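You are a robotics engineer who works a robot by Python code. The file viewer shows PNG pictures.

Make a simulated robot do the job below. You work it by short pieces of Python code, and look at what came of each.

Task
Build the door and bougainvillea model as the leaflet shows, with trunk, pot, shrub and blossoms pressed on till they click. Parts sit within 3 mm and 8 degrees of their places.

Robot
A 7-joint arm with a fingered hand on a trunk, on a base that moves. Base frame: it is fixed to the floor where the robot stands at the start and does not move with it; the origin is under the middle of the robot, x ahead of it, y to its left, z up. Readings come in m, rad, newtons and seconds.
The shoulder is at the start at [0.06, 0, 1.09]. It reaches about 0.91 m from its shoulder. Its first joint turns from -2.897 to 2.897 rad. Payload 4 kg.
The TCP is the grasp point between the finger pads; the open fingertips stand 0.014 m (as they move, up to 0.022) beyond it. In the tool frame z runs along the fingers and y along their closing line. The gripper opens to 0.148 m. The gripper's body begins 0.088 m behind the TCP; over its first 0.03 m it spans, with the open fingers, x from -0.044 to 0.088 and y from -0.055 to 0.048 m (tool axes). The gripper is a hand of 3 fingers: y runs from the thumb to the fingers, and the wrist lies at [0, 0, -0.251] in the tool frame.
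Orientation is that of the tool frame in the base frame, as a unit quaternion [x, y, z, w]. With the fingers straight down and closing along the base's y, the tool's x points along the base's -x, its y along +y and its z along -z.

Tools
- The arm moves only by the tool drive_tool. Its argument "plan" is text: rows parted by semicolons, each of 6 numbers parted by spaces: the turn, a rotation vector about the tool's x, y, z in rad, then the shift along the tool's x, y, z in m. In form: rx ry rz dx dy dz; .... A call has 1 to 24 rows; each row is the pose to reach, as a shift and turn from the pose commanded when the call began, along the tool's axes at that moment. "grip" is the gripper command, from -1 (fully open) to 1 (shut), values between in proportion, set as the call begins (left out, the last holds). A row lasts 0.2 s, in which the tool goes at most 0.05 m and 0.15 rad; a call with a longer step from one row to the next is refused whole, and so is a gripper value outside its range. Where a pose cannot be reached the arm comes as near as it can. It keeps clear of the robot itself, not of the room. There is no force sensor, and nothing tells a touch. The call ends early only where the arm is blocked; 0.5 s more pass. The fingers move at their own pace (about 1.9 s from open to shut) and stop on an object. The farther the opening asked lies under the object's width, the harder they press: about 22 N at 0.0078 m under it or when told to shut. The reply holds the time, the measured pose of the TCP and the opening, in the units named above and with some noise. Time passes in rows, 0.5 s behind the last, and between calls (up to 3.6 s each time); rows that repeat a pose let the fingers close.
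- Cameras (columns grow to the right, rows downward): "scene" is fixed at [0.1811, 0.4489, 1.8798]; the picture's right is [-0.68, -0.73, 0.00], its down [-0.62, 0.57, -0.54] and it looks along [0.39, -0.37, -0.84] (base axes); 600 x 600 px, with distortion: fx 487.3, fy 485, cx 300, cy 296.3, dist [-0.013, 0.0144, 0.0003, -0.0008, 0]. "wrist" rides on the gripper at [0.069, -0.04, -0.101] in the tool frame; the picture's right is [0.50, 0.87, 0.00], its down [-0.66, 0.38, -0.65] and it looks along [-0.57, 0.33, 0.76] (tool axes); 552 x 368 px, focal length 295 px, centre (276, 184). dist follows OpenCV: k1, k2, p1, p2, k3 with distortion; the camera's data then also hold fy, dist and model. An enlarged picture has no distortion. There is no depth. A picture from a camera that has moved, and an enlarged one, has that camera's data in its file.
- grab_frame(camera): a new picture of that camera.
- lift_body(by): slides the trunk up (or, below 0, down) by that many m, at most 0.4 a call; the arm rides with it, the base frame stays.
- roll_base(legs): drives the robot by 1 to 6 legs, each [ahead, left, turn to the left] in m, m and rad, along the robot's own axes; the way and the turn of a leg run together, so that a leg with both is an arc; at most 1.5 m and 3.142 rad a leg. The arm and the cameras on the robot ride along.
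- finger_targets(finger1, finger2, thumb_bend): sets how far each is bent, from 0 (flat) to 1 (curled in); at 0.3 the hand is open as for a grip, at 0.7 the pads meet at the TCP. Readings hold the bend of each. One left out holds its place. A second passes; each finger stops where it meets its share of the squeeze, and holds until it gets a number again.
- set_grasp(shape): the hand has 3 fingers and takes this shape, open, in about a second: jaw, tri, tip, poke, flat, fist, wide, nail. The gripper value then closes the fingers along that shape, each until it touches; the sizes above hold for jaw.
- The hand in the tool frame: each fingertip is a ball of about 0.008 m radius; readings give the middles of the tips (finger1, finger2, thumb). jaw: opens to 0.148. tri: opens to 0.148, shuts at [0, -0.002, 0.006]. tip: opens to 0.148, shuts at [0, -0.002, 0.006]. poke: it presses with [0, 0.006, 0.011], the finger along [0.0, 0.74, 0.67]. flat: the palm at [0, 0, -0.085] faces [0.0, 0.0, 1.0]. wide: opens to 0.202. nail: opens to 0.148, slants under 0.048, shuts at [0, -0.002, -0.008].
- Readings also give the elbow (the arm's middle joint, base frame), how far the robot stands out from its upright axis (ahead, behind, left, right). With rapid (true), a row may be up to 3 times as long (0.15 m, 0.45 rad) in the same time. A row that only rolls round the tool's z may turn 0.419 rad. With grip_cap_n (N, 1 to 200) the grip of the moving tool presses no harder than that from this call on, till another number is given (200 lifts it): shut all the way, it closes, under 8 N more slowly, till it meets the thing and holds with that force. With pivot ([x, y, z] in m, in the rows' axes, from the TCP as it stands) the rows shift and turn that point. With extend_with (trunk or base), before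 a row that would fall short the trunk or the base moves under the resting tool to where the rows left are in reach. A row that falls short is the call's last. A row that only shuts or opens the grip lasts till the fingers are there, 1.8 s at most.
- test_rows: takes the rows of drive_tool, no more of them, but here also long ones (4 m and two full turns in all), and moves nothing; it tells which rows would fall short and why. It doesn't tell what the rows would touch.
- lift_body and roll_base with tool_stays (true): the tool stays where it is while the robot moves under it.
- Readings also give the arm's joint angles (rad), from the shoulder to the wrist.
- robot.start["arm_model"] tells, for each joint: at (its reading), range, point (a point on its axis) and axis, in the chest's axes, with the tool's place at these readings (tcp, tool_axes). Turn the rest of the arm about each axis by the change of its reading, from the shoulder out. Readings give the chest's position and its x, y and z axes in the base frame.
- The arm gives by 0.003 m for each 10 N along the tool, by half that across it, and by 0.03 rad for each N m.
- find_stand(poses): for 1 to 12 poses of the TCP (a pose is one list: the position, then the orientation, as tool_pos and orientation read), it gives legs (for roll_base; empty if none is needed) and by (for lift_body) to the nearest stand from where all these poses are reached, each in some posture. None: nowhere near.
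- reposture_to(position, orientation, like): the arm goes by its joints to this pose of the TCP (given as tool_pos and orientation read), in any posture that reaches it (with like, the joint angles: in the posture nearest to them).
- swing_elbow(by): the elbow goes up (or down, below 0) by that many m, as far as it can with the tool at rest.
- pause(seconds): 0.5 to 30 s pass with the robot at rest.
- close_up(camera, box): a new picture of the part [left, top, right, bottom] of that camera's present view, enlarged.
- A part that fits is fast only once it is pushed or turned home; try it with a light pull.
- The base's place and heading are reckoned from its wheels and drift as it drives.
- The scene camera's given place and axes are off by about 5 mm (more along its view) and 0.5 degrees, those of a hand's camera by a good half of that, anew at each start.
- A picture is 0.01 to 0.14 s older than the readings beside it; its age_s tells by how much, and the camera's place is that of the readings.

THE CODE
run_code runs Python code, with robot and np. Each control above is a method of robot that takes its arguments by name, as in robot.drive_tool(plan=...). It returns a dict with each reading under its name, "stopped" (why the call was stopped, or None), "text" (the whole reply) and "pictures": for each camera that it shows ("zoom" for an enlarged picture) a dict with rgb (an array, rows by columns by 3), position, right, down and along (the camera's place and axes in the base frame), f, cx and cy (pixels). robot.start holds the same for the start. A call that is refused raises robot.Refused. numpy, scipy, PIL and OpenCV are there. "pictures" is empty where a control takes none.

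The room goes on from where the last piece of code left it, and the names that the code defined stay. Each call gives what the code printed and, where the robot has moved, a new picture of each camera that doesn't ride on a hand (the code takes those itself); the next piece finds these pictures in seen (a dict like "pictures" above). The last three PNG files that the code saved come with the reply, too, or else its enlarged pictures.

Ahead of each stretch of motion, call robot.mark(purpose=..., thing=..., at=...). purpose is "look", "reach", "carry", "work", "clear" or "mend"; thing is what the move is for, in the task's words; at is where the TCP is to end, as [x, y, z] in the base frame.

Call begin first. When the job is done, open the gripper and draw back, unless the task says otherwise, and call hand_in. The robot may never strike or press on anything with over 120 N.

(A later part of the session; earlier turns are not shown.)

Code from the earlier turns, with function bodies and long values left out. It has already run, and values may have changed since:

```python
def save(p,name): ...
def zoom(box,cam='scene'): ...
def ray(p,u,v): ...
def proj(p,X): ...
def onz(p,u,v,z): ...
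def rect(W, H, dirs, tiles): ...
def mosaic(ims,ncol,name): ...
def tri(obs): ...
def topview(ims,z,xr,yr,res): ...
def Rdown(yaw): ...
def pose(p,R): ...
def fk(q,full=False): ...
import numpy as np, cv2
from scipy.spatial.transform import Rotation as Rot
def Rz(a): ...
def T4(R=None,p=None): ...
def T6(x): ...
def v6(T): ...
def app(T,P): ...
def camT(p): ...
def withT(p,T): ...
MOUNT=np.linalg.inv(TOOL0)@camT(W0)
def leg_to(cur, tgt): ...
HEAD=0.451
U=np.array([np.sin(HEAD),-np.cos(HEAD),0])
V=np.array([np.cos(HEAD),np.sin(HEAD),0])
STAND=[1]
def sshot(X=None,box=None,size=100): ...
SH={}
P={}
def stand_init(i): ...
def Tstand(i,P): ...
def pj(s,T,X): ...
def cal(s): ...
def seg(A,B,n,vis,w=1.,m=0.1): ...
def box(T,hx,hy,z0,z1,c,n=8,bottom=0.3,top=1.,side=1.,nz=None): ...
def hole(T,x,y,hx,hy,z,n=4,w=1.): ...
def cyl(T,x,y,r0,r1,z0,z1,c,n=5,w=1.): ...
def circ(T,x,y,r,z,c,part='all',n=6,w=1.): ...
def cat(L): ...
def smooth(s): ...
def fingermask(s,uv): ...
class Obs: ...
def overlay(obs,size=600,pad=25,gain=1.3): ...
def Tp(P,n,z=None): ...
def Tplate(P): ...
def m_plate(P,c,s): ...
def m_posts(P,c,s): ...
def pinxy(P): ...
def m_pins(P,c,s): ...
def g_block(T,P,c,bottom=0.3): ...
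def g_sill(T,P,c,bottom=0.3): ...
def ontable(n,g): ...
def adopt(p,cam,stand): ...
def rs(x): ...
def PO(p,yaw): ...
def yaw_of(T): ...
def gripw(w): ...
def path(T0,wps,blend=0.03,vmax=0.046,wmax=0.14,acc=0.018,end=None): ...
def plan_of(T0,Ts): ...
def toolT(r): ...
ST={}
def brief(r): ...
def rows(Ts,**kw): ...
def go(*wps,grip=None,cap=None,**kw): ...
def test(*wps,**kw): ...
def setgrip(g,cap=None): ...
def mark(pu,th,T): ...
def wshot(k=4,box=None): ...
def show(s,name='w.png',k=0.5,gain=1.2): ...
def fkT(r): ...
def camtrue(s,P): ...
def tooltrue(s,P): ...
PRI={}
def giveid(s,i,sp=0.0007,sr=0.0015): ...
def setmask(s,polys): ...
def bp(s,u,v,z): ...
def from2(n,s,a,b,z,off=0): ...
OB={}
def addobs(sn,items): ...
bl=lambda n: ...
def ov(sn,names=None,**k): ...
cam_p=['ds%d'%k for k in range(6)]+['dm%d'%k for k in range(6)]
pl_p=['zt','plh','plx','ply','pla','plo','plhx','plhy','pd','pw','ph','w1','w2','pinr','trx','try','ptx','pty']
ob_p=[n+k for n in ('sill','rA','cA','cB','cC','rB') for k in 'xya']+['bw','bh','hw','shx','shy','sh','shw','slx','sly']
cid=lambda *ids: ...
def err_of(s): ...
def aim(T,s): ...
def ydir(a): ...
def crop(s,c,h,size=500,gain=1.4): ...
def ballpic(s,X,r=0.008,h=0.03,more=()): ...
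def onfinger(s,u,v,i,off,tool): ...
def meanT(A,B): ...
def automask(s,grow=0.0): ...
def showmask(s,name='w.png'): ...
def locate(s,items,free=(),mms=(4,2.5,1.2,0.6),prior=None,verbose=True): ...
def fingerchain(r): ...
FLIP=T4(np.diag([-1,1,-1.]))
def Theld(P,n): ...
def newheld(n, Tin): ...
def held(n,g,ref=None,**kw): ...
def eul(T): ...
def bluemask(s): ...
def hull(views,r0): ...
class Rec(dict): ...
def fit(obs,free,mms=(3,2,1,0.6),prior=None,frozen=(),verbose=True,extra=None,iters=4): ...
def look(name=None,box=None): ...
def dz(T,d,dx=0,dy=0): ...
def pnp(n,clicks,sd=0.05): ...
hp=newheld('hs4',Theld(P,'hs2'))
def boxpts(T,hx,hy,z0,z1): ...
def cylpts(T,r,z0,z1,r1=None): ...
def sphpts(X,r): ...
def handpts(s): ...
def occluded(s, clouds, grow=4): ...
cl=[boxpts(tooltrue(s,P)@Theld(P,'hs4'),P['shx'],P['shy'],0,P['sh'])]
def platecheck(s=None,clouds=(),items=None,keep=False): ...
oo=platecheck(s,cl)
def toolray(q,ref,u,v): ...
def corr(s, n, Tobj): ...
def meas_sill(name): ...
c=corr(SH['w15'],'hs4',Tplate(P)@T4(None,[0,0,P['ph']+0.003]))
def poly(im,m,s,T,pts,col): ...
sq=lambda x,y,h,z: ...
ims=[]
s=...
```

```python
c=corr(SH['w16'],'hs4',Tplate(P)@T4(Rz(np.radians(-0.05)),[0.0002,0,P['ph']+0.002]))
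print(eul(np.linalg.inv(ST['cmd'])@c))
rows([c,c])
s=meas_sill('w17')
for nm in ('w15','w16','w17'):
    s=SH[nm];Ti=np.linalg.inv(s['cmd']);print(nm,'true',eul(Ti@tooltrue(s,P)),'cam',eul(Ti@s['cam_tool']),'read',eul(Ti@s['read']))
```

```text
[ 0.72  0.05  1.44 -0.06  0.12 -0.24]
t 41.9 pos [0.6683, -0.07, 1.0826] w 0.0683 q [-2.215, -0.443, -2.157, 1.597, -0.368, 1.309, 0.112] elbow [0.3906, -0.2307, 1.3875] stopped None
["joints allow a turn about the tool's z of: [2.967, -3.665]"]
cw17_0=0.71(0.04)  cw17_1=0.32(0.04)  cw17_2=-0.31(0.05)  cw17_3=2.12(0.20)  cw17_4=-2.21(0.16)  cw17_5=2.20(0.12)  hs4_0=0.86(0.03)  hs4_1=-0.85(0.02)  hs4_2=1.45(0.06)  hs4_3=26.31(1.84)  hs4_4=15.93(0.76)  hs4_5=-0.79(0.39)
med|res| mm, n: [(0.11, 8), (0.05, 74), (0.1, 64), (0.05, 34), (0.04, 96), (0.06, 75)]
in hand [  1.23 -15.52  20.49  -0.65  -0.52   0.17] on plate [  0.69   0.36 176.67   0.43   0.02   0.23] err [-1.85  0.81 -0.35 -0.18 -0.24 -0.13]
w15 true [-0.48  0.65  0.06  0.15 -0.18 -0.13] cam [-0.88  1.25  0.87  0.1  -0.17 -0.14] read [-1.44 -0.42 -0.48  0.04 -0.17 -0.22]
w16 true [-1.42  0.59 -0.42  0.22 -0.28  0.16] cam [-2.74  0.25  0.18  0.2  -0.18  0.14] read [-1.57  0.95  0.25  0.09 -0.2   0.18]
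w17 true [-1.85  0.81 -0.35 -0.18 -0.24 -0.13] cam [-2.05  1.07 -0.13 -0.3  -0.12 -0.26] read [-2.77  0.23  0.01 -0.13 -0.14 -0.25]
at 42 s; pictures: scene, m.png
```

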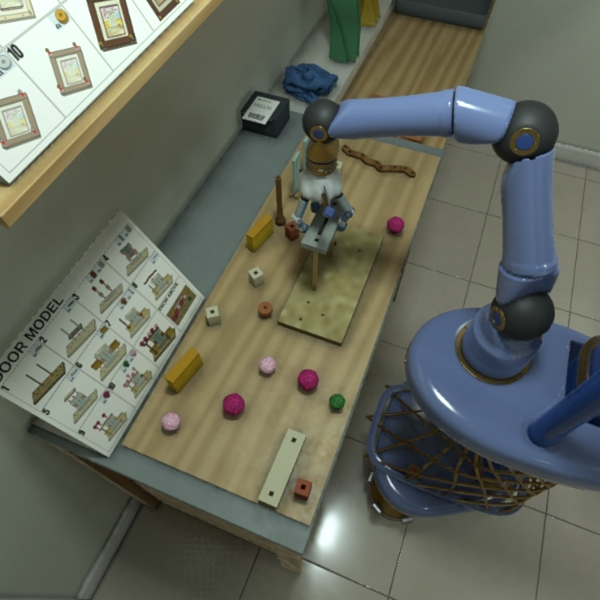

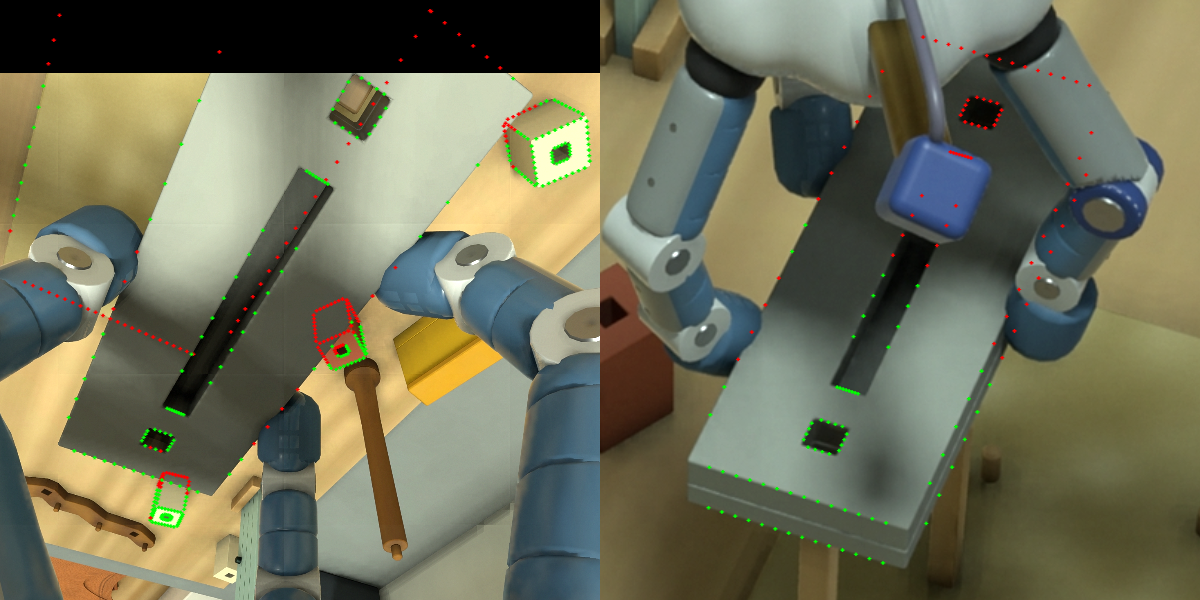

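```python
c=corr(SH['w17'],'hs4',Tplate(P)@T4(Rotx:=Rot.from_euler('xz',[0.2,0.1],degrees=True).as_matrix(),[-0.0001,0.00005,P['ph']+0.0012]))
print(eul(np.linalg.inv(ST['cmd'])@c))
mark('work','grey door sill',dz(c,-0.003))
rows([c,c,dz(c,-0.0015),dz(c,-0.003)])
s=meas_sill('w18')
```

```text
[ 0.76 -0.22  0.65  0.23 -0.02  0.13]
t 42.9 pos [0.6675, -0.0676, 1.0789] w 0.0686 q [-2.222, -0.456, -2.161, 1.592, -0.37, 1.316, 0.126] elbow [0.3958, -0.2348, 1.38] stopped None
["joints allow a turn about the tool's z of: [2.967, -3.665]"]
cw18_0=-0.43(0.04)  cw18_1=-0.14(0.04)  cw18_2=-0.54(0.05)  cw18_3=0.65(0.21)  cw18_4=-1.55(0.16)  cw18_5=0.62(0.12)  hs4_0=0.89(0.03)  hs4_1=-0.86(0.02)  hs4_2=1.38(0.06)  hs4_3=26.52(1.82)  hs4_4=11.61(0.75)  hs4_5=-0.82(0.39)
med|res| mm, n: [(0.14, 8), (0.06, 79), (0.09, 68), (0.09, 44), (0.03, 96), (0.06, 75)]
in hand [  1.17 -15.54  20.42  -0.64  -0.77   0.17] on plate [ -0.23   0.1  173.8   -0.17   0.04  -0.27] err [-1.85  0.98 -0.88  0.17  0.05  0.24]
at 43 s; pictures: scene, m.png
```

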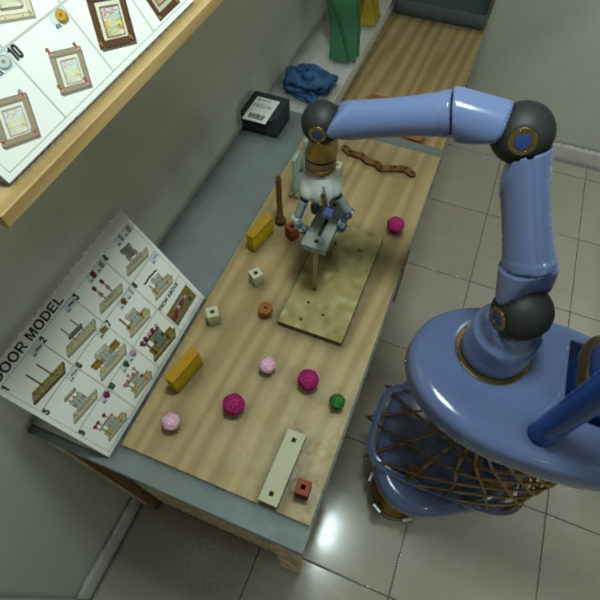

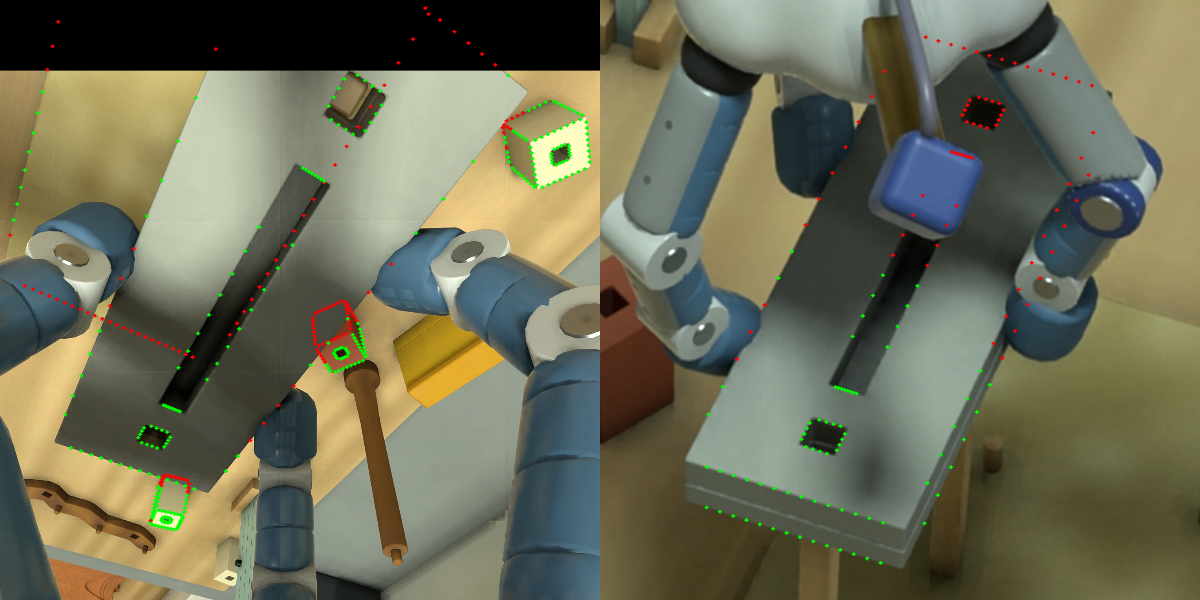

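```python
c=ST['cmd'].copy()
mark('work','grey door sill',dz(c,-0.025))
rows([dz(c,-0.002),dz(c,-0.006),dz(c,-0.012),dz(c,-0.019),dz(c,-0.025)])
s=meas_sill('w19');print(ST['r']['fingertips'])
```

```text
t 44.3 pos [0.6676, -0.0689, 1.0557] w 0.0669 q [-2.222, -0.48, -2.166, 1.646, -0.398, 1.251, 0.147] elbow [0.4, -0.2368, 1.3788] stopped None
["joints allow a turn about the tool's z of: [2.967, -3.665]"]
cw19_0=0.77(0.04)  cw19_1=-0.18(0.04)  cw19_2=0.40(0.04)  cw19_3=0.32(0.24)  cw19_4=-1.54(0.15)  cw19_5=-0.57(0.11)  hs4_0=0.89(0.03)  hs4_1=0.10(0.02)  hs4_2=1.11(0.06)  hs4_3=20.77(1.83)  hs4_4=15.92(0.74)  hs4_5=-4.52(0.44)
med|res| mm, n: [(0.09, 9), (0.06, 88), (0.09, 88), (0.05, 68), (0.03, 89), (0.07, 74)]
in hand [  1.2  -14.47  20.23  -0.97  -0.52  -0.04] on plate [ -0.3    0.42 149.01   0.12   0.3    0.  ] err [-1.8   0.25 -0.9   0.21  0.06  0.18]
[[0.0272, 0.019, 0.0038], [-0.0234, 0.019, 0.0044], [0.0, -0.0483, 0.0063]]
at 44 s; pictures: scene, m.png
```

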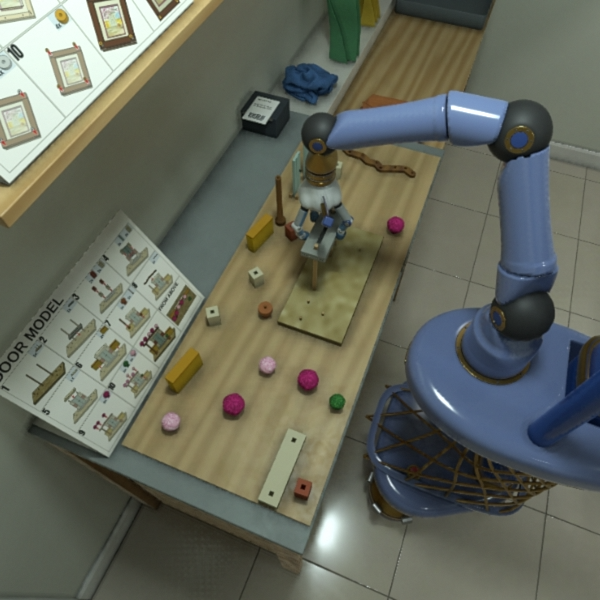

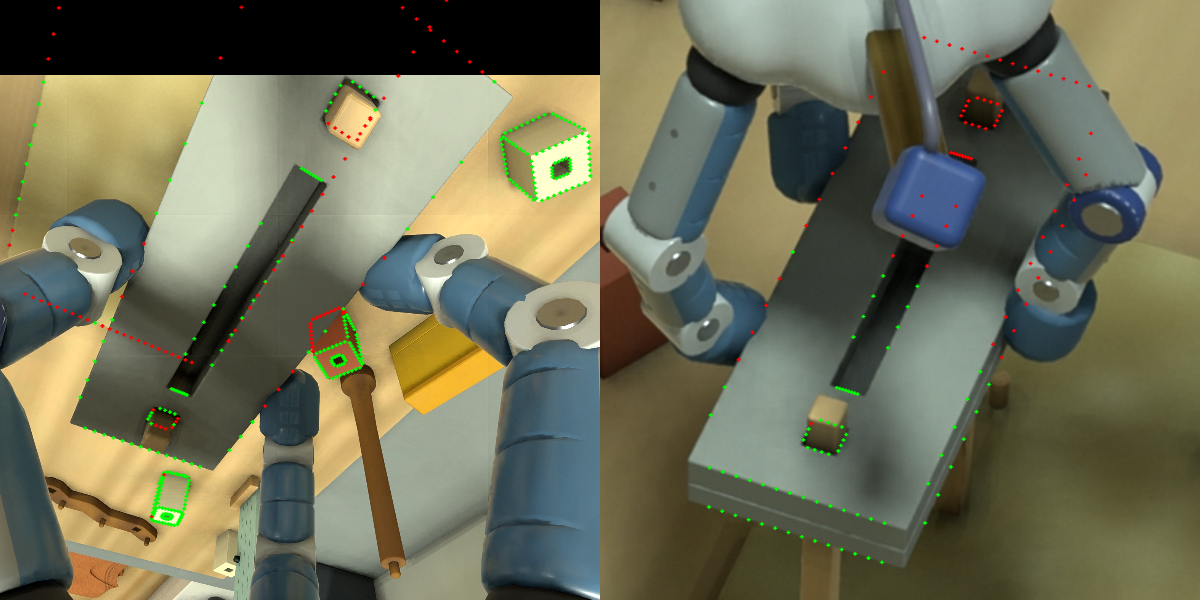

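```python
c=ST['cmd'].copy();e=dz(c,-0.147,*(0.0003*U+0.0003*V)[:2])
mark('carry','grey door sill',e)
go(e,vmax=0.02,acc=0.007,end=0.003);print(ST['r']['fingertips'])
s=look('w20');q=sshot(Tplate(P)[:3,3]+[0,0,0.06],size=100);show(s);save(q,'a.png')
```

```text
t 46.7 pos [0.6681, -0.0677, 0.9079] w 0.0673 q [-2.251, -0.742, -2.203, 1.834, -0.705, 0.962, 0.374] elbow [0.4666, -0.2603, 1.3242] stopped None
["joints allow a turn about the tool's z of: [2.793, -3.665]"]
[[0.027, 0.0168, 0.004], [-0.0241, 0.0168, 0.0034], [0.0002, -0.0488, 0.0062]]
at 47 s; pictures: scene, w.png, a.png
```

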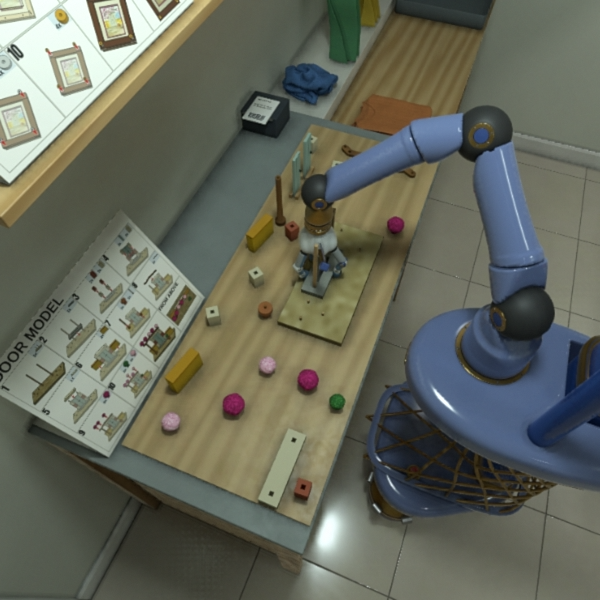

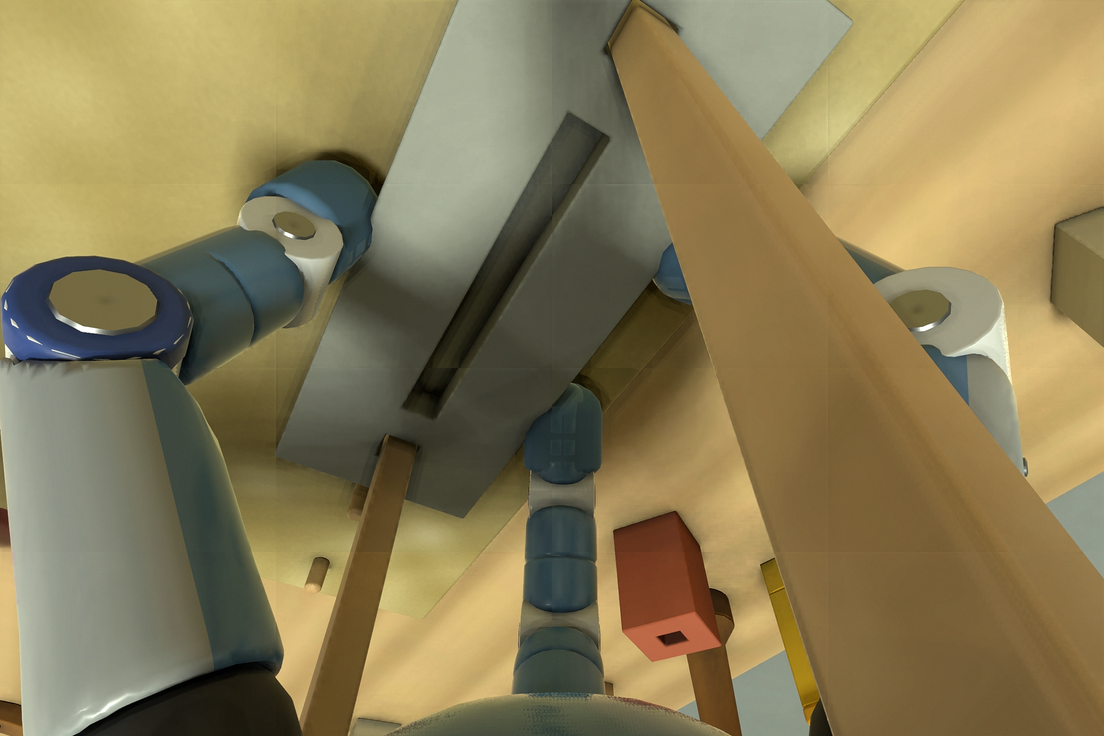

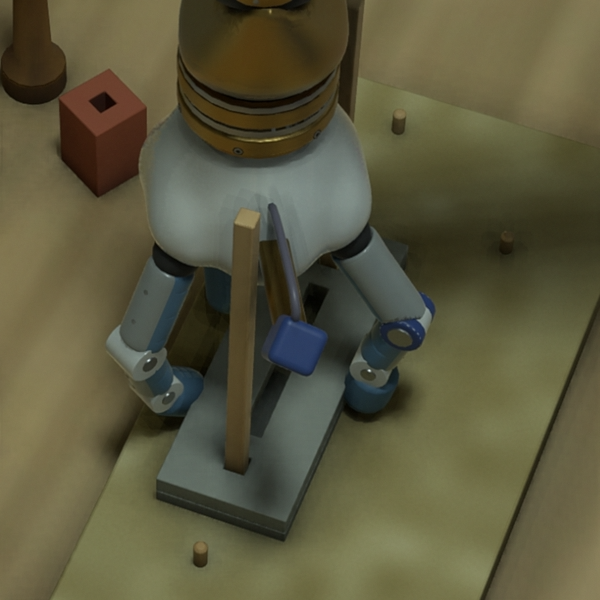

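```python
c=dz(ST['cmd'],-0.001)
mark('clear','grey door sill',dz(c,0.19))
rows([c,c,c],grip=gripw(0.104))
def nearyaw(a,ref,step=np.pi/2): return a+np.round((ref-a)/step)*step
def blockgrasp(n,ref,yoff=0.002,zb=0.0385):
    ya=nearyaw(P[n+'a'],ref);return PO(np.array([P[n+'x'],P[n+'y'],P['zt']+zb])-yoff*ydir(ya),ya)
Gd=blockgrasp('cA',yaw_of(c));print(np.degrees(yaw_of(Gd)))
up=dz(c,0.19,*(-0.002*V)[:2]);up0=dz(up,-0.15)
go(up0,up,vmax=0.04,end=0.03)
```

```text
t 47.7 pos [0.668, -0.0676, 0.9074] w 0.0866 q [-2.253, -0.742, -2.204, 1.834, -0.707, 0.962, 0.375] elbow [0.4671, -0.2622, 1.3229] stopped None
["joints allow a turn about the tool's z of: [2.793, -3.665]"]
-8.489943622759677
t 49.7 pos [0.6645, -0.0685, 1.097] w 0.1045 q [-2.114, -0.517, -1.963, 1.571, -0.468, 1.388, 0.206] elbow [0.396, -0.2509, 1.3779] stopped None
["joints allow a turn about the tool's z of: [2.967, -3.665]"]
at 50 s; pictures: scene
```

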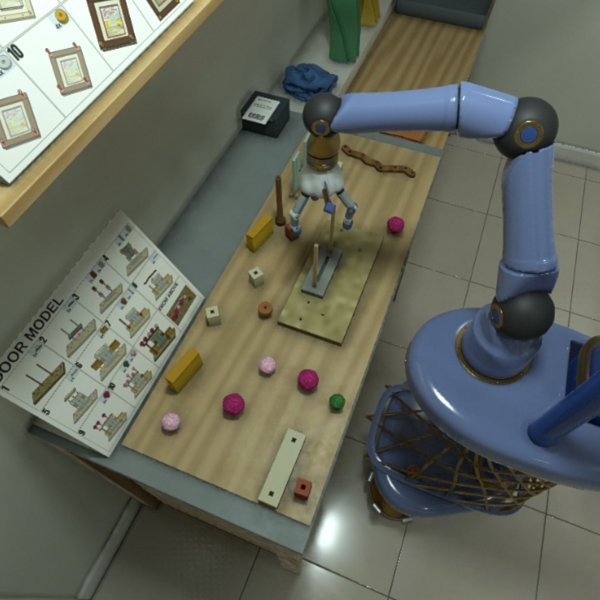

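```python
H=dz(Gd,0.03);mid=dz(Gd,0.185)
mark('reach','cream block',H)
go(mid,H,grip=gripw(0.064),blend=0.05)
m_sill=lambda P,c,s: g_sill(Tplate(P)@T4(Rz(P['ssa']),[P['ssx'],P['ssy'],0]),P,c)
P.update(ssx=0.,ssy=0.,ssa=0.)
oo=platecheck(None,items=(m_plate,m_posts))
s=look('w21');o=locate(s,[bl('cA')]);print(eul(np.linalg.inv(tooltrue(s,P))@Tp(P,'cA')@FLIP),eul(err_of(s)))
showmask(s);mosaic([overlay(o)],1,'a.png')
```

```text
t 52.1 pos [0.7528, 0.0548, 0.9332] w 0.0651 q [-2.604, -1.033, -2.117, 1.244, -0.866, 1.309, 1.056] elbow [0.5345, -0.1788, 1.2457] stopped None
["joints allow a turn about the tool's z of: [2.094, -4.189]"]
plate shift (plate axes) [-0.04 -0.03  0.    0.    0.   -0.03] [0.15, 0.09, 0.12, 0.07]
cw21_0=0.53(0.08)  cw21_1=-0.77(0.06)  cw21_2=-0.14(0.13)  cw21_3=1.88(1.21)  cw21_4=-3.02(1.30)  cw21_5=-2.73(1.47)
med|res| mm, n: [(0.07, 88)]
[ 1.22  0.94 68.46  0.19  0.15  0.1 ] [-1.04  0.83  0.04 -0.19 -0.15 -0.1 ]
at 52 s; pictures: scene, w.png, a.png
```

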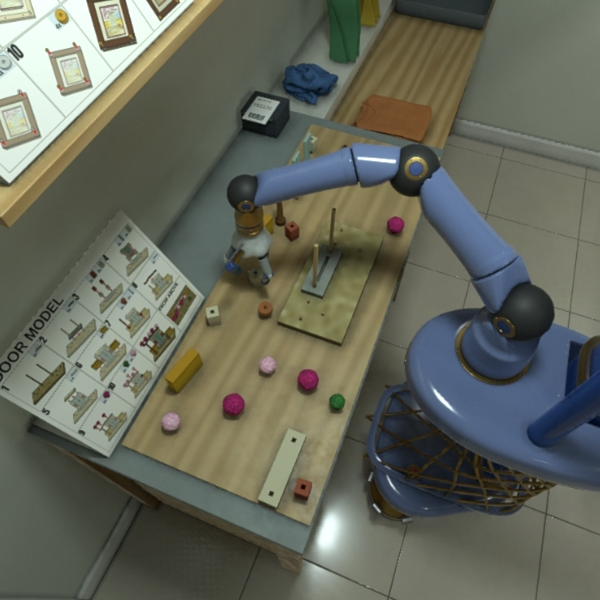

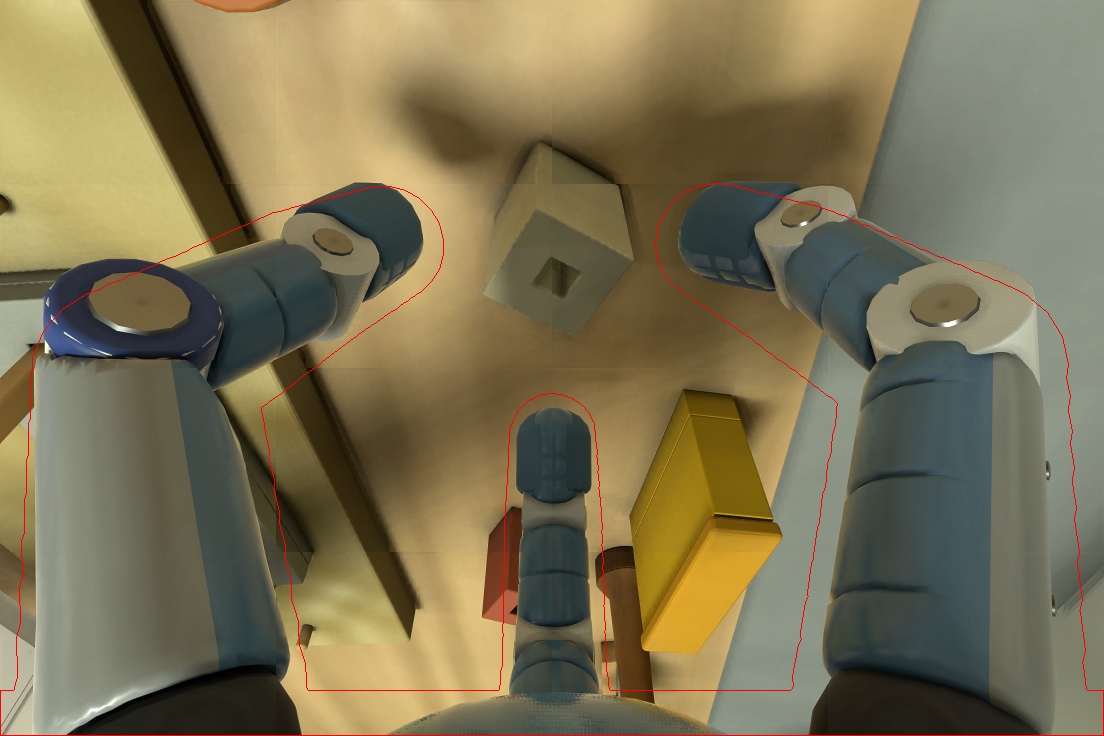

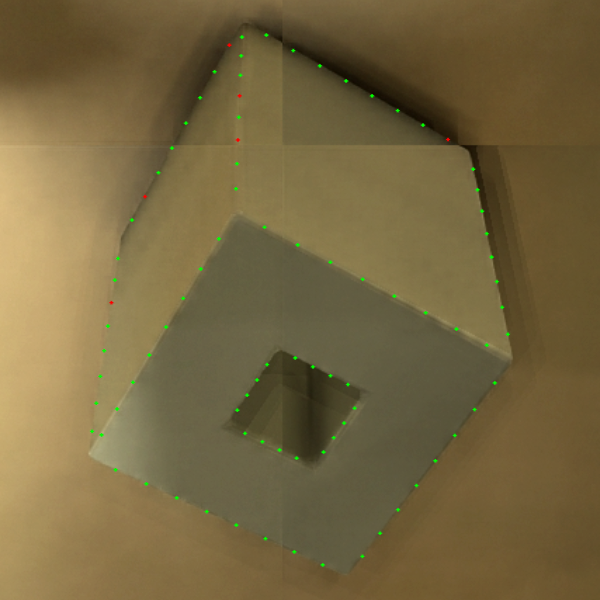

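```python
def wshot(k=4,box=None):
    full=robot.grab_frame(camera='wrist')['pictures']['wrist']['rgb']
    w,h=552//k,368//k
    x0,y0,x1,y1=box if box is not None else (0,0,552,368)
    big=cv2.resize(np.asarray(full),(552*k,368*k),interpolation=cv2.INTER_CUBIC);p=None
    for i in range(k):
        for j in range(k):
            b=[i*w,j*h,(i+1)*w,(j+1)*h]
            if b[2]<=x0 or b[0]>=x1 or b[3]<=y0 or b[1]>=y1: continue
            p=zoom(b,'wrist');t=np.asarray(p['rgb']).astype(np.float32);ref=big[j*368:(j+1)*368,i*552:(i+1)*552].astype(np.float32)
            bl_=lambda a,sg:cv2.GaussianBlur(a,(0,0),sg)
            t*=np.median((bl_(ref,25)+2)/(bl_(t,25)+2));t+=bl_(ref-t,14)
            big[j*368:(j+1)*368,i*552:(i+1)*552]=np.clip(t,0,255)
    s=dict(p);s.update(rgb=big,cx=276.*k,cy=184.*k,cam='wrist',stand=STAND[0]);s['T']=camT(s);s['tool']=s['T']@np.linalg.inv(MOUNT)
    s['tips']=np.array(ST['r']['fingertips']);s['cmd']=ST['cmd'].copy();s['read']=toolT(ST['r'])
    return s
def squeeze(cap,wait=0.8,g=1):
    rows([ST['cmd']],grip=g,grip_cap_n=cap);r=robot.pause(seconds=wait);ST['r']=r;print(r['t'],r['fingertips'],r['width']);return r
G=aim(Gd,s)
mark('reach','cream block',G)
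go(G,acc=0.012,end=0.005)
squeeze(10)
s=look('w22');hp=newheld('hA',np.linalg.inv(tooltrue(s,P))@T4(Rz(yaw_of(Gd)-np.pi/2),Tp(P,'cA')[:3,3]))
o=[Obs(s,held('hA',g_block))];fit(o,hp,mms=(5,3,2,1,0.6));print(eul(Theld(P,'hA')@FLIP))
mosaic([overlay(o,pad=150),sshot(G[:3,3],size=50)],2,'a.png')
```

```text
t 53.1 pos [0.7532, 0.0554, 0.9043] w 0.0651 q [-2.604, -1.075, -2.136, 1.264, -0.89, 1.258, 1.068] elbow [0.5387, -0.1792, 1.2325] stopped None
["joints allow a turn about the tool's z of: [2.094, -4.189]"]
t 55.4 pos [0.7532, 0.0554, 0.904] w 0.0292 q [-2.604, -1.075, -2.136, 1.264, -0.89, 1.258, 1.068] elbow [0.5388, -0.181, 1.2313] stopped None
["joints allow a turn about the tool's z of: [2.094, -4.189]"]
56.2 [[0.0178, 0.0098, 0.005], [-0.0215, 0.0104, 0.0049], [0.0001, -0.0189, 0.005]] 0.0291
hA_0=-2.22(0.12)  hA_1=1.10(0.08)  hA_2=-1.52(0.18)  hA_3=21.62(3.11)  hA_4=15.83(2.19)  hA_5=14.50(3.73)
med|res| mm, n: [(0.05, 35)]
[-0.85  0.83 37.74  1.06  0.55  0.82]
at 56 s; pictures: scene, a.png
```

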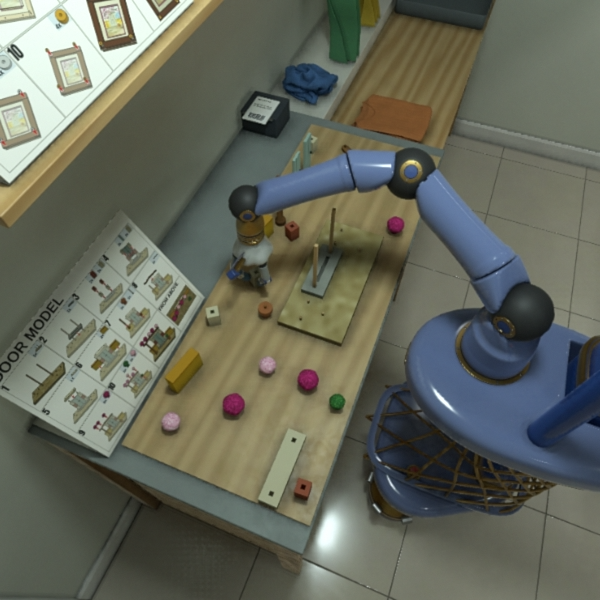

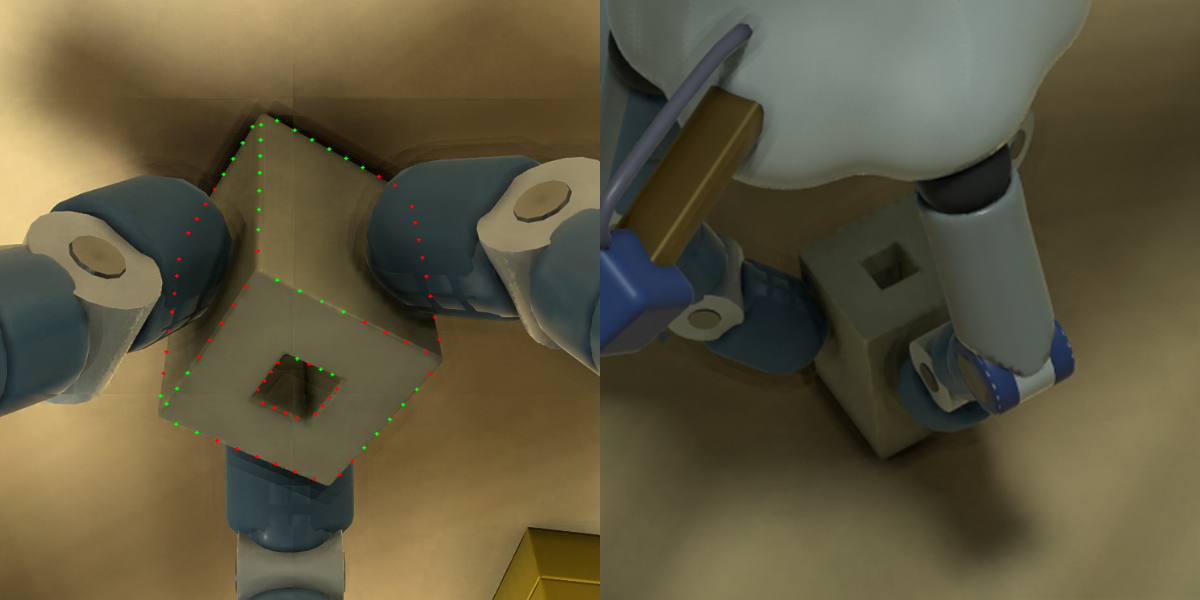

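```python
src6=r'''
def spheres(s):
    C=[]
    for tip in s['tips']:
        r=np.hypot(*tip[:2]);er=np.r_[tip[:2]/r,0];ch=fingerchain(r);ch[-1]=(r+0.0025,0.008,0.0108)
        for A,B in zip(ch[:-1],ch[1:]):
            for t in np.linspace(0,1,8):
                rr,z,R=np.array(A)*(1-t)+np.array(B)*t;C.append(np.r_[er*rr+[0,0,z],R])
    return np.array(C)
def near(s,ref=None):
    # a copy of the shot that hides only what the hand stands in front of
    smooth(s);t=dict(s);t.pop('mask',None);ref=ref or s;C=spheres(ref)
    if s['cam']=='scene': C=np.vstack([C,[[0,0,z,0.05] for z in(-0.115,-0.13)],[[0,0,z,0.04] for z in(-0.16,-0.19,-0.22,-0.25)],[[0.075,-0.043,-0.108,0.019],[0.055,-0.032,-0.118,0.011],[0.042,-0.024,-0.125,0.011]]])
    t['sph']=(ref,C);return t
_search=Obs.search
def search2(o,P,mm):
    _search(o,P,mm)
    if 'sph' in o.s:
        ref,C=o.s['sph'];T,X,t,v,w,e=o.pts(P);Cw=app(tooltrue(ref,P),C[:,:3]);c=T[:3,3];D=X-c;L=np.linalg.norm(D,axis=1);D/=L[:,None]
        tt=np.minimum(D@(Cw-c).T,(L-0.004)[:,None]);dist=np.linalg.norm(c+tt[...,None]*D[:,None]-Cw[None],axis=2)
        o.ok&=~(dist<C[:,3]+0.0005).any(1)
Obs.search=search2
'''
exec(src6)
o=[Obs(near(s),held('hA',g_block))];fit(o,hp,mms=(2,1,0.6));print(eul(Theld(P,'hA')@FLIP))
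def postT(sg,z): return Tplate(P)@T4(None,[sg*P['pd'],0,z])
c=corr(SH['w18'],'hA',postT(1,P['ph']+0.008))
print(eul(np.linalg.inv(PO(c[:3,3],HEAD))@c))
mark('carry','cream block',c)
a=dz(ST['cmd'],0.02);rows([dz(ST['cmd'],0.003),dz(ST['cmd'],0.01),a]);print(ST['r']['fingertips'])
s=look('w23',box=(140,0,410,270));o=[Obs(near(s),held('hA',g_block))];fit(o,hp,mms=(3,2,1,0.6));print(eul(Theld(P,'hA')@FLIP))
mosaic([overlay(o,pad=150)],1,'a.png')
```

```text
hA_0=-2.02(0.09)  hA_1=0.89(0.05)  hA_2=-1.78(0.13)  hA_3=15.63(1.91)  hA_4=12.38(1.92)  hA_5=10.87(2.59)
med|res| mm, n: [(0.06, 66)]
[-0.79  0.85 37.48  0.71  0.35  0.61]
[ 0.    0.    0.   -0.88 -0.41 -0.22]
t 57.2 pos [0.7525, 0.0548, 0.9225] w 0.0283 q [-2.602, -1.052, -2.119, 1.248, -0.874, 1.295, 1.058] elbow [0.5343, -0.1781, 1.2381] stopped None
["joints allow a turn about the tool's z of: [2.094, -4.189]"]
[[0.0178, 0.0098, 0.005], [-0.0217, 0.012, 0.0053], [-0.0001, -0.0179, 0.0056]]
hA_0=-1.78(0.10)  hA_1=1.03(0.06)  hA_2=-1.79(0.13)  hA_3=11.52(1.96)  hA_4=9.78(1.96)  hA_5=3.62(2.70)
med|res| mm, n: [(0.05, 64)]
[-0.65  1.14 37.48  0.48  0.2   0.2 ]
at 57 s; pictures: scene, a.png
```

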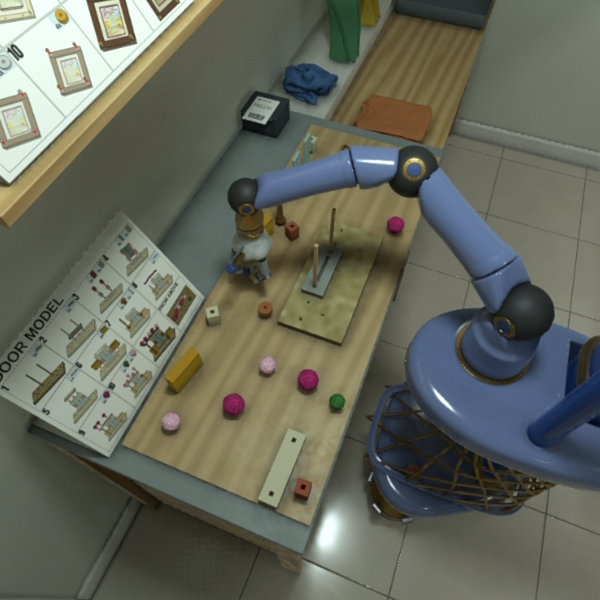

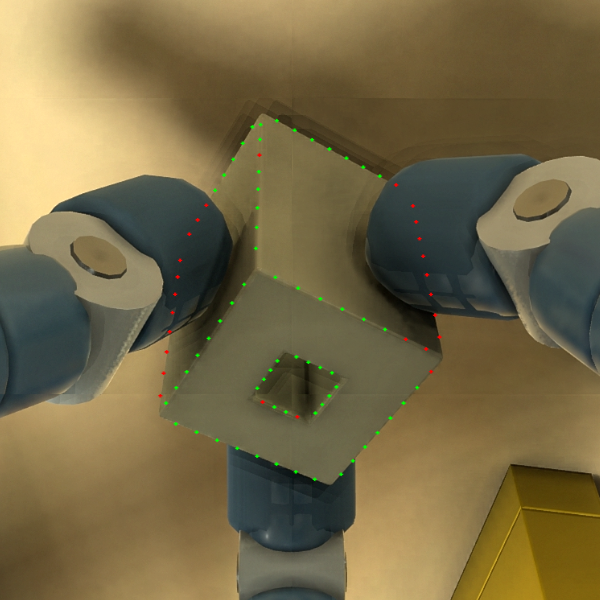

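```python
c=corr(SH['w18'],'hA',postT(1,P['ph']+0.008))
mark('carry','cream block',c)
mid=dz(ST['cmd'],0.17,-0.005,-0.015);mid[:3,:3]=meanT(mid,c)[:3,:3]
go(mid,dz(c,0.014),c,blend=0.045,end=0.006)
s=look('w24');q=SH['s24']=sshot(postT(1,P['ph'])[:3,3],size=100);show(s);save(q,'a.png')
src7=r'''
def box(T,hx,hy,z0,z1,c,n=8,bottom=0.3,top=1.,side=1.,nz=None,b=0.,round_bottom=True):
    cl=app(np.linalg.inv(T),c);out=[];Z=np.array([0,0,1.])
    C=[(hx,-hy),(hx,hy),(-hx,hy),(-hx,-hy)];N=np.array([[1.,0,0],[0,1,0],[-1,0,0],[0,-1,0]])
    fv=[cl[0]>hx,cl[1]>hy,cl[0]<-hx,cl[1]<-hy];tv=cl[2]>z1
    def edge(A,B,n1,n2,k,vis,w):
        A=np.array(A,float);B=np.array(B,float)
        if b:
            d=cl-(A+B)/2;a1,a2=d@n1,d@n2
            m=(n1+n2)/np.sqrt(2) if a1*a2>=0 else (abs(a2)*n1+abs(a1)*n2)/np.hypot(a1,a2)
            off=b*(m-n1-n2);A=A+off;B=B+off
        return seg(A,B,k,vis,w)
    for i in range(4):
        a,e=C[i],C[(i+1)%4];j=(i+1)%4
        if top: out.append(edge((*a,z1),(*e,z1),N[i],Z,n,tv or fv[i],top*(0.5 if tv and fv[i] else 1)))
        if bottom: out.append(edge((*a,z0),(*e,z0),N[i],-Z,n,fv[i],bottom))
        if side: out.append(edge((*e,z0),(*e,z1),N[i],N[j],nz or n,fv[i] or fv[j],side*(0.3 if fv[i] and fv[j] else 1)))
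    return [(app(T,p),t@T[:3,:3].T,v,w) for p,t,v,w in out]
P.update(bvb=0.0004,bvp=0.0007,bvl=0.001,bvs=0.0003)
def m_plate(P,c,s):
    T=Tplate(P)@T4(None,[0,P['plo'],0]);return box(T,P['plhx'],P['plhy'],-P['plh'],0,c,n=24,side=0,b=P['bvl'],bottom=0.1)
def m_posts(P,c,s):
    L=[]
    for sg in (-1,1): L+=box(Tplate(P)@T4(None,[sg*P['pd'],0,0]),P['pw'],P['pw'],0,P['ph'],c,n=3,bottom=0,nz=16,b=P['bvp'])
    return L
def g_block(T,P,c,bottom=0.3): return box(T,P['bw'],P['bw'],0,P['bh'],c,bottom=bottom,b=P['bvb'])+hole(T,0,0,P['hw'],P['hw'],P['bh'],w=0.6)
def g_sill(T,P,c,bottom=0.3): return box(T,P['shx'],P['shy'],0,P['sh'],c,n=14,side=0,bottom=bottom,b=P['bvs'])+hole(T,P['pd'],0,P['shw'],P['shw'],P['sh'])+hole(T,-P['pd'],0,P['shw'],P['shw'],P['sh'])+hole(T,0,0,P['slx'],P['sly'],P['sh'],n=8)
'''
exec(src7)
for (a,b),o in OB.items():
    if b=='plate': o.fn=m_plate
    elif b=='posts': o.fn=m_posts
    elif b in('rA','cA','cB','cC','rB'): o.fn=ontable(b,g_block)
    elif b=='sill': o.fn=ontable({'w3':'sill2','s3n':'sill2','w4':'sill2','s6b':'sill3','w6':'sill3','w7':'sill3'}.get(a,'sill'),g_sill)
    elif b=='held': o.fn=held('hs',g_sill)
PL=[('plate',m_plate),('posts',m_posts),('pins',m_pins)]
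m_sill=lambda P,c,s: g_sill(Tplate(P)@T4(Rz(P['ssa']),[P['ssx'],P['ssy'],0]),P,c)
```

```text
t 59.7 pos [0.6751, -0.1259, 1.107] w 0.0278 q [-1.881, -0.703, -1.644, 1.562, -0.703, 1.522, 0.255] elbow [0.4129, -0.3179, 1.3417] stopped None
["joints allow a turn about the tool's z of: [3.142, -3.491]"]
at 60 s; pictures: scene, w.png, a.png
```

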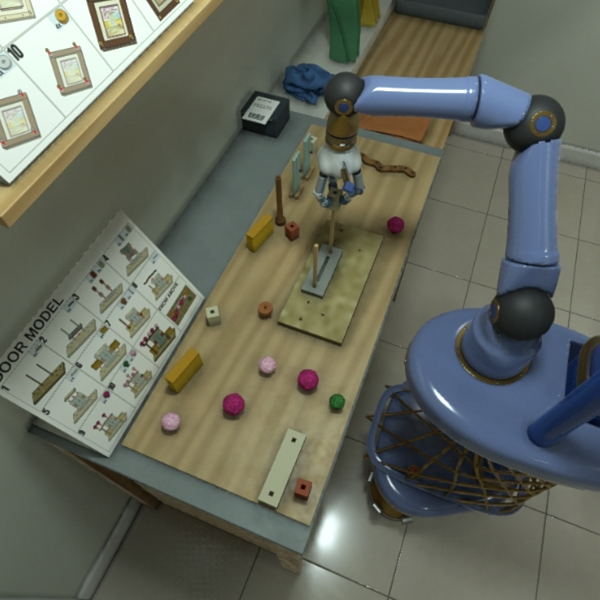

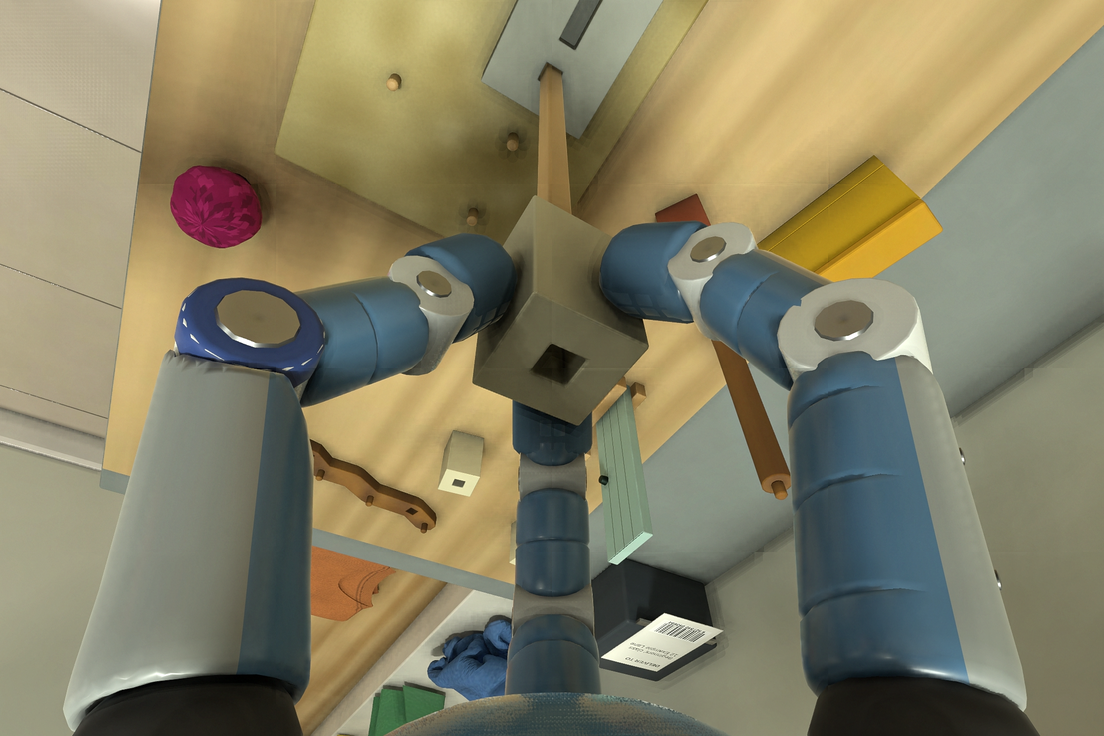

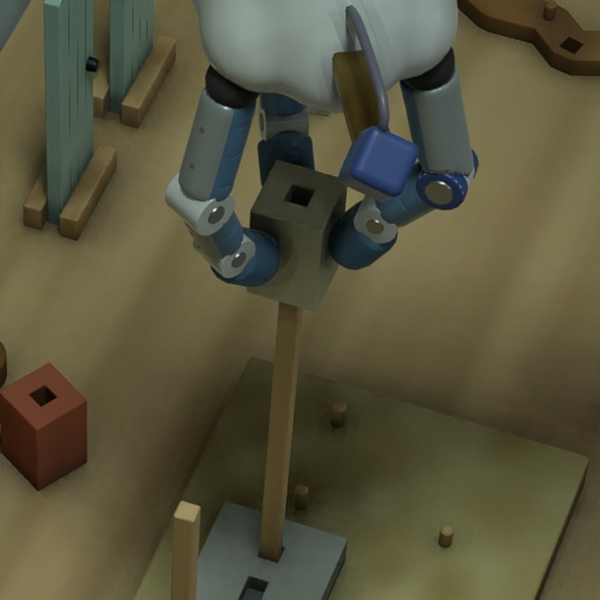

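```python
s=SH['w24'];q=SH['s24']
def blockcloud(s,n): return boxpts(tooltrue(s,P)@Theld(P,n),P['bw'],P['bw'],0,P['bh'])
postcl=lambda: [boxpts(postT(sg,0),0.004,0.004,0,P['ph']) for sg in(-1,1)]
sillcl=lambda: [boxpts(Tplate(P),0.075,0.028,0,P['sh'])]
cl=[blockcloud(s,'hA')]
def m_posts_top(z0):
    def f(P,c,s):
        L=[]
        for sg in (-1,1): L+=box(Tplate(P)@T4(None,[sg*P['pd'],0,0]),P['pw'],P['pw'],z0[sg>0],P['ph'],c,n=3,bottom=0,nz=16,b=P['bvp'])
        return L
    return f
so=occluded(s,cl,8);so2=occluded(s,cl+postcl(),8);qs=occluded(q,handpts(s)+cl);qs2=occluded(q,handpts(s)+cl+postcl(),2)
o={'plate':Obs(so2,m_plate),'posts':Obs(so,m_posts_top((0.016,0.016))),'pins':Obs(so2,m_pins),'cC':Obs(so,ontable('cC',g_block)),'sill':Obs(so2,m_sill),'held':Obs(near(s),held('hA',g_block,bottom=1.)),
 'sheld':Obs(near(q,s),held('hA',g_block,ref=s,bottom=1.)),'sposts':Obs(qs,m_posts_top((0.016,0.016))),'ssill':Obs(qs2,m_sill),'splate':Obs(qs2,m_plate)}
fit([o[k] for k in('plate','posts','pins','cC','sill')],cid('w24'),mms=(3,2,1),prior=PRI)
fit([o['held']],hp,mms=(2,1,0.6))
for k,v in o.items(): OB['w24',k]=v
for k in list(OB):
    if k[0]=='w24' and k[1][0]=='s' and k[1]!='sill': OB['s24',k[1]]=OB.pop(k)
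ALLP=cam_p+['st0x','st0y','st0a']+pl_p+ob_p+[n+k for n in('sill2','sill3') for k in 'xya']+cid('w0','w1','w2','w3','w4','w5','w6','w7','w21','w24')+['bvb','bvp','bvl','bvs','ssx','ssy','ssa']+hp+['hs_%d'%k for k in range(6)]
PRI.update(bvb=(0.0004,0.0003),bvp=(0.0007,0.0003),bvl=(0.001,0.0005),bvs=(0.0003,0.0003))
fit(list(OB.values()),ALLP,mms=(0.8,0.5),prior=PRI)
print(eul(Theld(P,'hA')@FLIP),'on post',eul(np.linalg.inv(postT(1,P['ph']))@tooltrue(s,P)@Theld(P,'hA')),eul(err_of(s)))
mosaic([ov('w24',['posts','sill','held','pins'],size=800),ov('s24',['sheld','sposts'],size=800)],2,'m.png')
```

```text
cw24_0=-0.00(0.08)  cw24_1=0.58(0.08)  cw24_2=-0.39(0.16)  cw24_3=0.54(0.38)  cw24_4=-0.84(0.47)  cw24_5=-0.85(0.15)
med|res| mm, n: [(0.19, 31), (0.23, 43), (0.15, 30), (0.08, 88), (0.08, 29)]
hA_0=-1.15(0.10)  hA_1=1.42(0.06)  hA_2=-2.81(0.12)  hA_3=19.82(1.57)  hA_4=-0.16(1.76)  hA_5=9.34(2.84)
med|res| mm, n: [(0.05, 66)]
ds0=5.11(1.90)  ds1=-1.42(1.38)  ds2=0.19(3.17)  ds3=-3.47(0.25)  ds4=-0.18(1.12)  ds5=1.43(1.75)  dm0=0.15(0.67)  dm1=-0.28(1.49)  dm2=0.29(1.75)  dm3=-0.13(0.64)  dm4=-0.28(1.45)  dm5=3.75(1.62)  st0x=2.61(1.51)  st0y=2.36(1.62)  st0a=3.89(2.06)  zt=864.69(2.19)  plh=21.48(0.09)  plx=653.36(0.60)  ply=-74.31(0.60)  pla=-1131.27(2.07)  plo=-30.47(0.07)  plhx=169.42(0.35)  plhy=79.46(0.17)  pd=55.86(0.11)  pw=3.96(0.03)  ph=174.86(0.37)  w1=95.95(0.20)  w2=145.94(0.30)  pinr=2.92(0.01)  trx=-115.05(0.25)  try=-43.86(0.12)  ptx=100.01(0.21)  pty=-65.00(0.14)  sillx=790.77(0.51)  silly=-303.34(0.49)  silla=34.07(2.10)  rAx=803.13(0.42)  rAy=-109.99(0.43)  rAa=-1674.92(3.00)  cAx=753.82(0.63)  cAy=55.85(0.64)  cAa=-1723.30(2.77)  cBx=737.85(0.87)  cBy=201.06(0.89)  cBa=-2071.71(3.68)  cCx=885.36(0.57)  cCy=-360.57(0.56)  cCa=3718.31(2.94)  rBx=311.78(1.54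)  rBy=312.76(1.54)  rBa=3634.86(4.08)  bw=13.81(0.04)  bh=42.46(0.11)  hw=4.46(0.02)  shx=74.77(0.16)  shy=27.87(0.06)  sh=15.56(0.07)  shw=4.48(0.01)  slx=40.56(0.08)  sly=4.48(0.01)  sill2x=731.97(0.59)  sill2y=-324.42(0.55)  sill2a=76.52(2.10)  sill3x=733.27(0.59)  sill3y=-326.88(0.55)  sill3a=103.64(2.11)  cw0_0=-0.12(1.27)  cw0_1=0.11(1.27)  cw0_2=-0.93(0.49)  cw0_3=-0.23(0.66)  cw0_4=0.59(0.76)  cw0_5=-0.20(1.95)  cw1_0=-0.51(0.50)  cw1_1=-0.73(0.57)  cw1_2=0.20(0.46)  cw1_3=-0.42(0.63)  cw1_4=-2.30(0.71)  cw1_5=0.98(0.63)  cw2_0=0.16(0.21)  cw2_1=-0.98(0.26)  cw2_2=-0.37(0.23)  cw2_3=-1.62(0.75)  cw2_4=0.72(1.00)  cw2_5=-0.18(0.65)  cw3_0=1.02(0.21)  cw3_1=-1.24(0.26)  cw3_2=0.63(0.24)  cw3_3=-0.04(1.36)  cw3_4=1.44(1.13)  cw3_5=-0.27(0.77)  cw4_0=-0.19(0.13)  cw4_1=0.70(0.21)  cw4_2=-0.26(0.21)  cw4_3=-1.88(0.80)  cw4_4=0.92(0.95)  cw4_5=-1.01(0.67)  cw5_0=0.34(0.19)  cw5_1=-0.39(0.36)  cw5_2=-0.08(0.41)  cw5_3=0.25(1.77)  cw5_4=2.62(1.59)  cw5_5=2.39(1.32)  cw6_0=-0.29(0.44)  cw6_1=0.31(0.44)  cw6_2=-0.58(0.40)  cw6_3=1.34(0.66)  cw6_4=-1.73(0.69)  cw6_5=0.37(0.62)  cw7_0=0.84(0.13)  cw7_1=-0.61(0.21)  cw7_2=0.35(0.21)  cw7_3=-1.87(0.74)  cw7_4=1.18(0.94)  cw7_5=-0.63(0.66)  cw21_0=0.11(0.60)  cw21_1=-0.38(0.60)  cw21_2=-0.09(0.26)  cw21_3=1.27(1.36)  cw21_4=-2.00(1.45)  cw21_5=-1.30(1.73)  cw24_0=-0.08(0.44)  cw24_1=0.39(0.44)  cw24_2=-0.05(0.42)  cw24_3=-0.95(0.67)  cw24_4=-1.57(0.70)  cw24_5=-0.22(0.63)  bvb=-0.01(0.08)  bvp=0.90(0.13)  bvl=1.05(0.18)  bvs=0.13(0.06)  ssx=-0.06(0.07)  ssy=-0.34(0.12)  ssa=-0.63(2.61)  hA_0=-1.79(0.58)  hA_1=1.69(0.56)  hA_2=-2.04(2.19)  hA_3=22.04(1.54)  hA_4=0.61(1.86)  hA_5=10.81(3.31)  hs_0=1.60(0.58)  hs_1=-0.62(0.58)  hs_2=-1.24(2.19)  hs_3=0.11(2.19)  hs_4=-0.06(1.17)  hs_5=-2.82(2.12)
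med|res| mm, n: [(0.24, 142), (0.11, 104), (0.18, 60), (0.07, 102), (0.09, 88), (0.08, 67), (0.1, 88), (0.26, 65), (0.31, 11), (0.11, 30), (0.16, 54), (0.32, 8), (0.14, 30), (0.11, 42), (0.06, 62), (0.06, 76), (0.18, 64), (0.08, 120), (0.15, 30), (0.32, 88), (0.06, 41), (0.13, 30), (0.05, 140), (0.11, 88), (0.06, 88), (0.07, 88), (0.09, 88), (0.07, 88), (0.15, 14), (0.08, 17), (0.04, 101), (0.08, 59), (0.12, 64), (0.08, 138), (0.03, 56), (0.04, 18), (0.21, 10), (0.04, 98), (0.12, 36), (0.04, 9), (0.05, 17), (0.13, 29), (0.01, 2), (0.18, 6), (0.07, 146), (0.16, 37), (0.1, 44), (0.22, 30), (0.05, 88), (0.08, 88), (0.07, 62), (0.04, 97), (0.04, 99), (0.09, 34), (0.03, 8), (0.03, 25), (0.08, 28), (0.05, 5), (0.06, 88), (0.14, 31), (0.05, 43), (0.09, 30), (0.07, 88), (0.05, 29), (0.05, 66), (0.07, 56), (0.09, 72), (0.44, 16), (0.2, 36)]
[-1.02  1.4  37.23  1.08 -0.32  0.61] on post [ 0.91  0.14  8.91 -0.57 -0.44 -0.31] [-2.9   0.87 -1.82  0.14  0.14  0.17]
at 60 s; pictures: m.png
```

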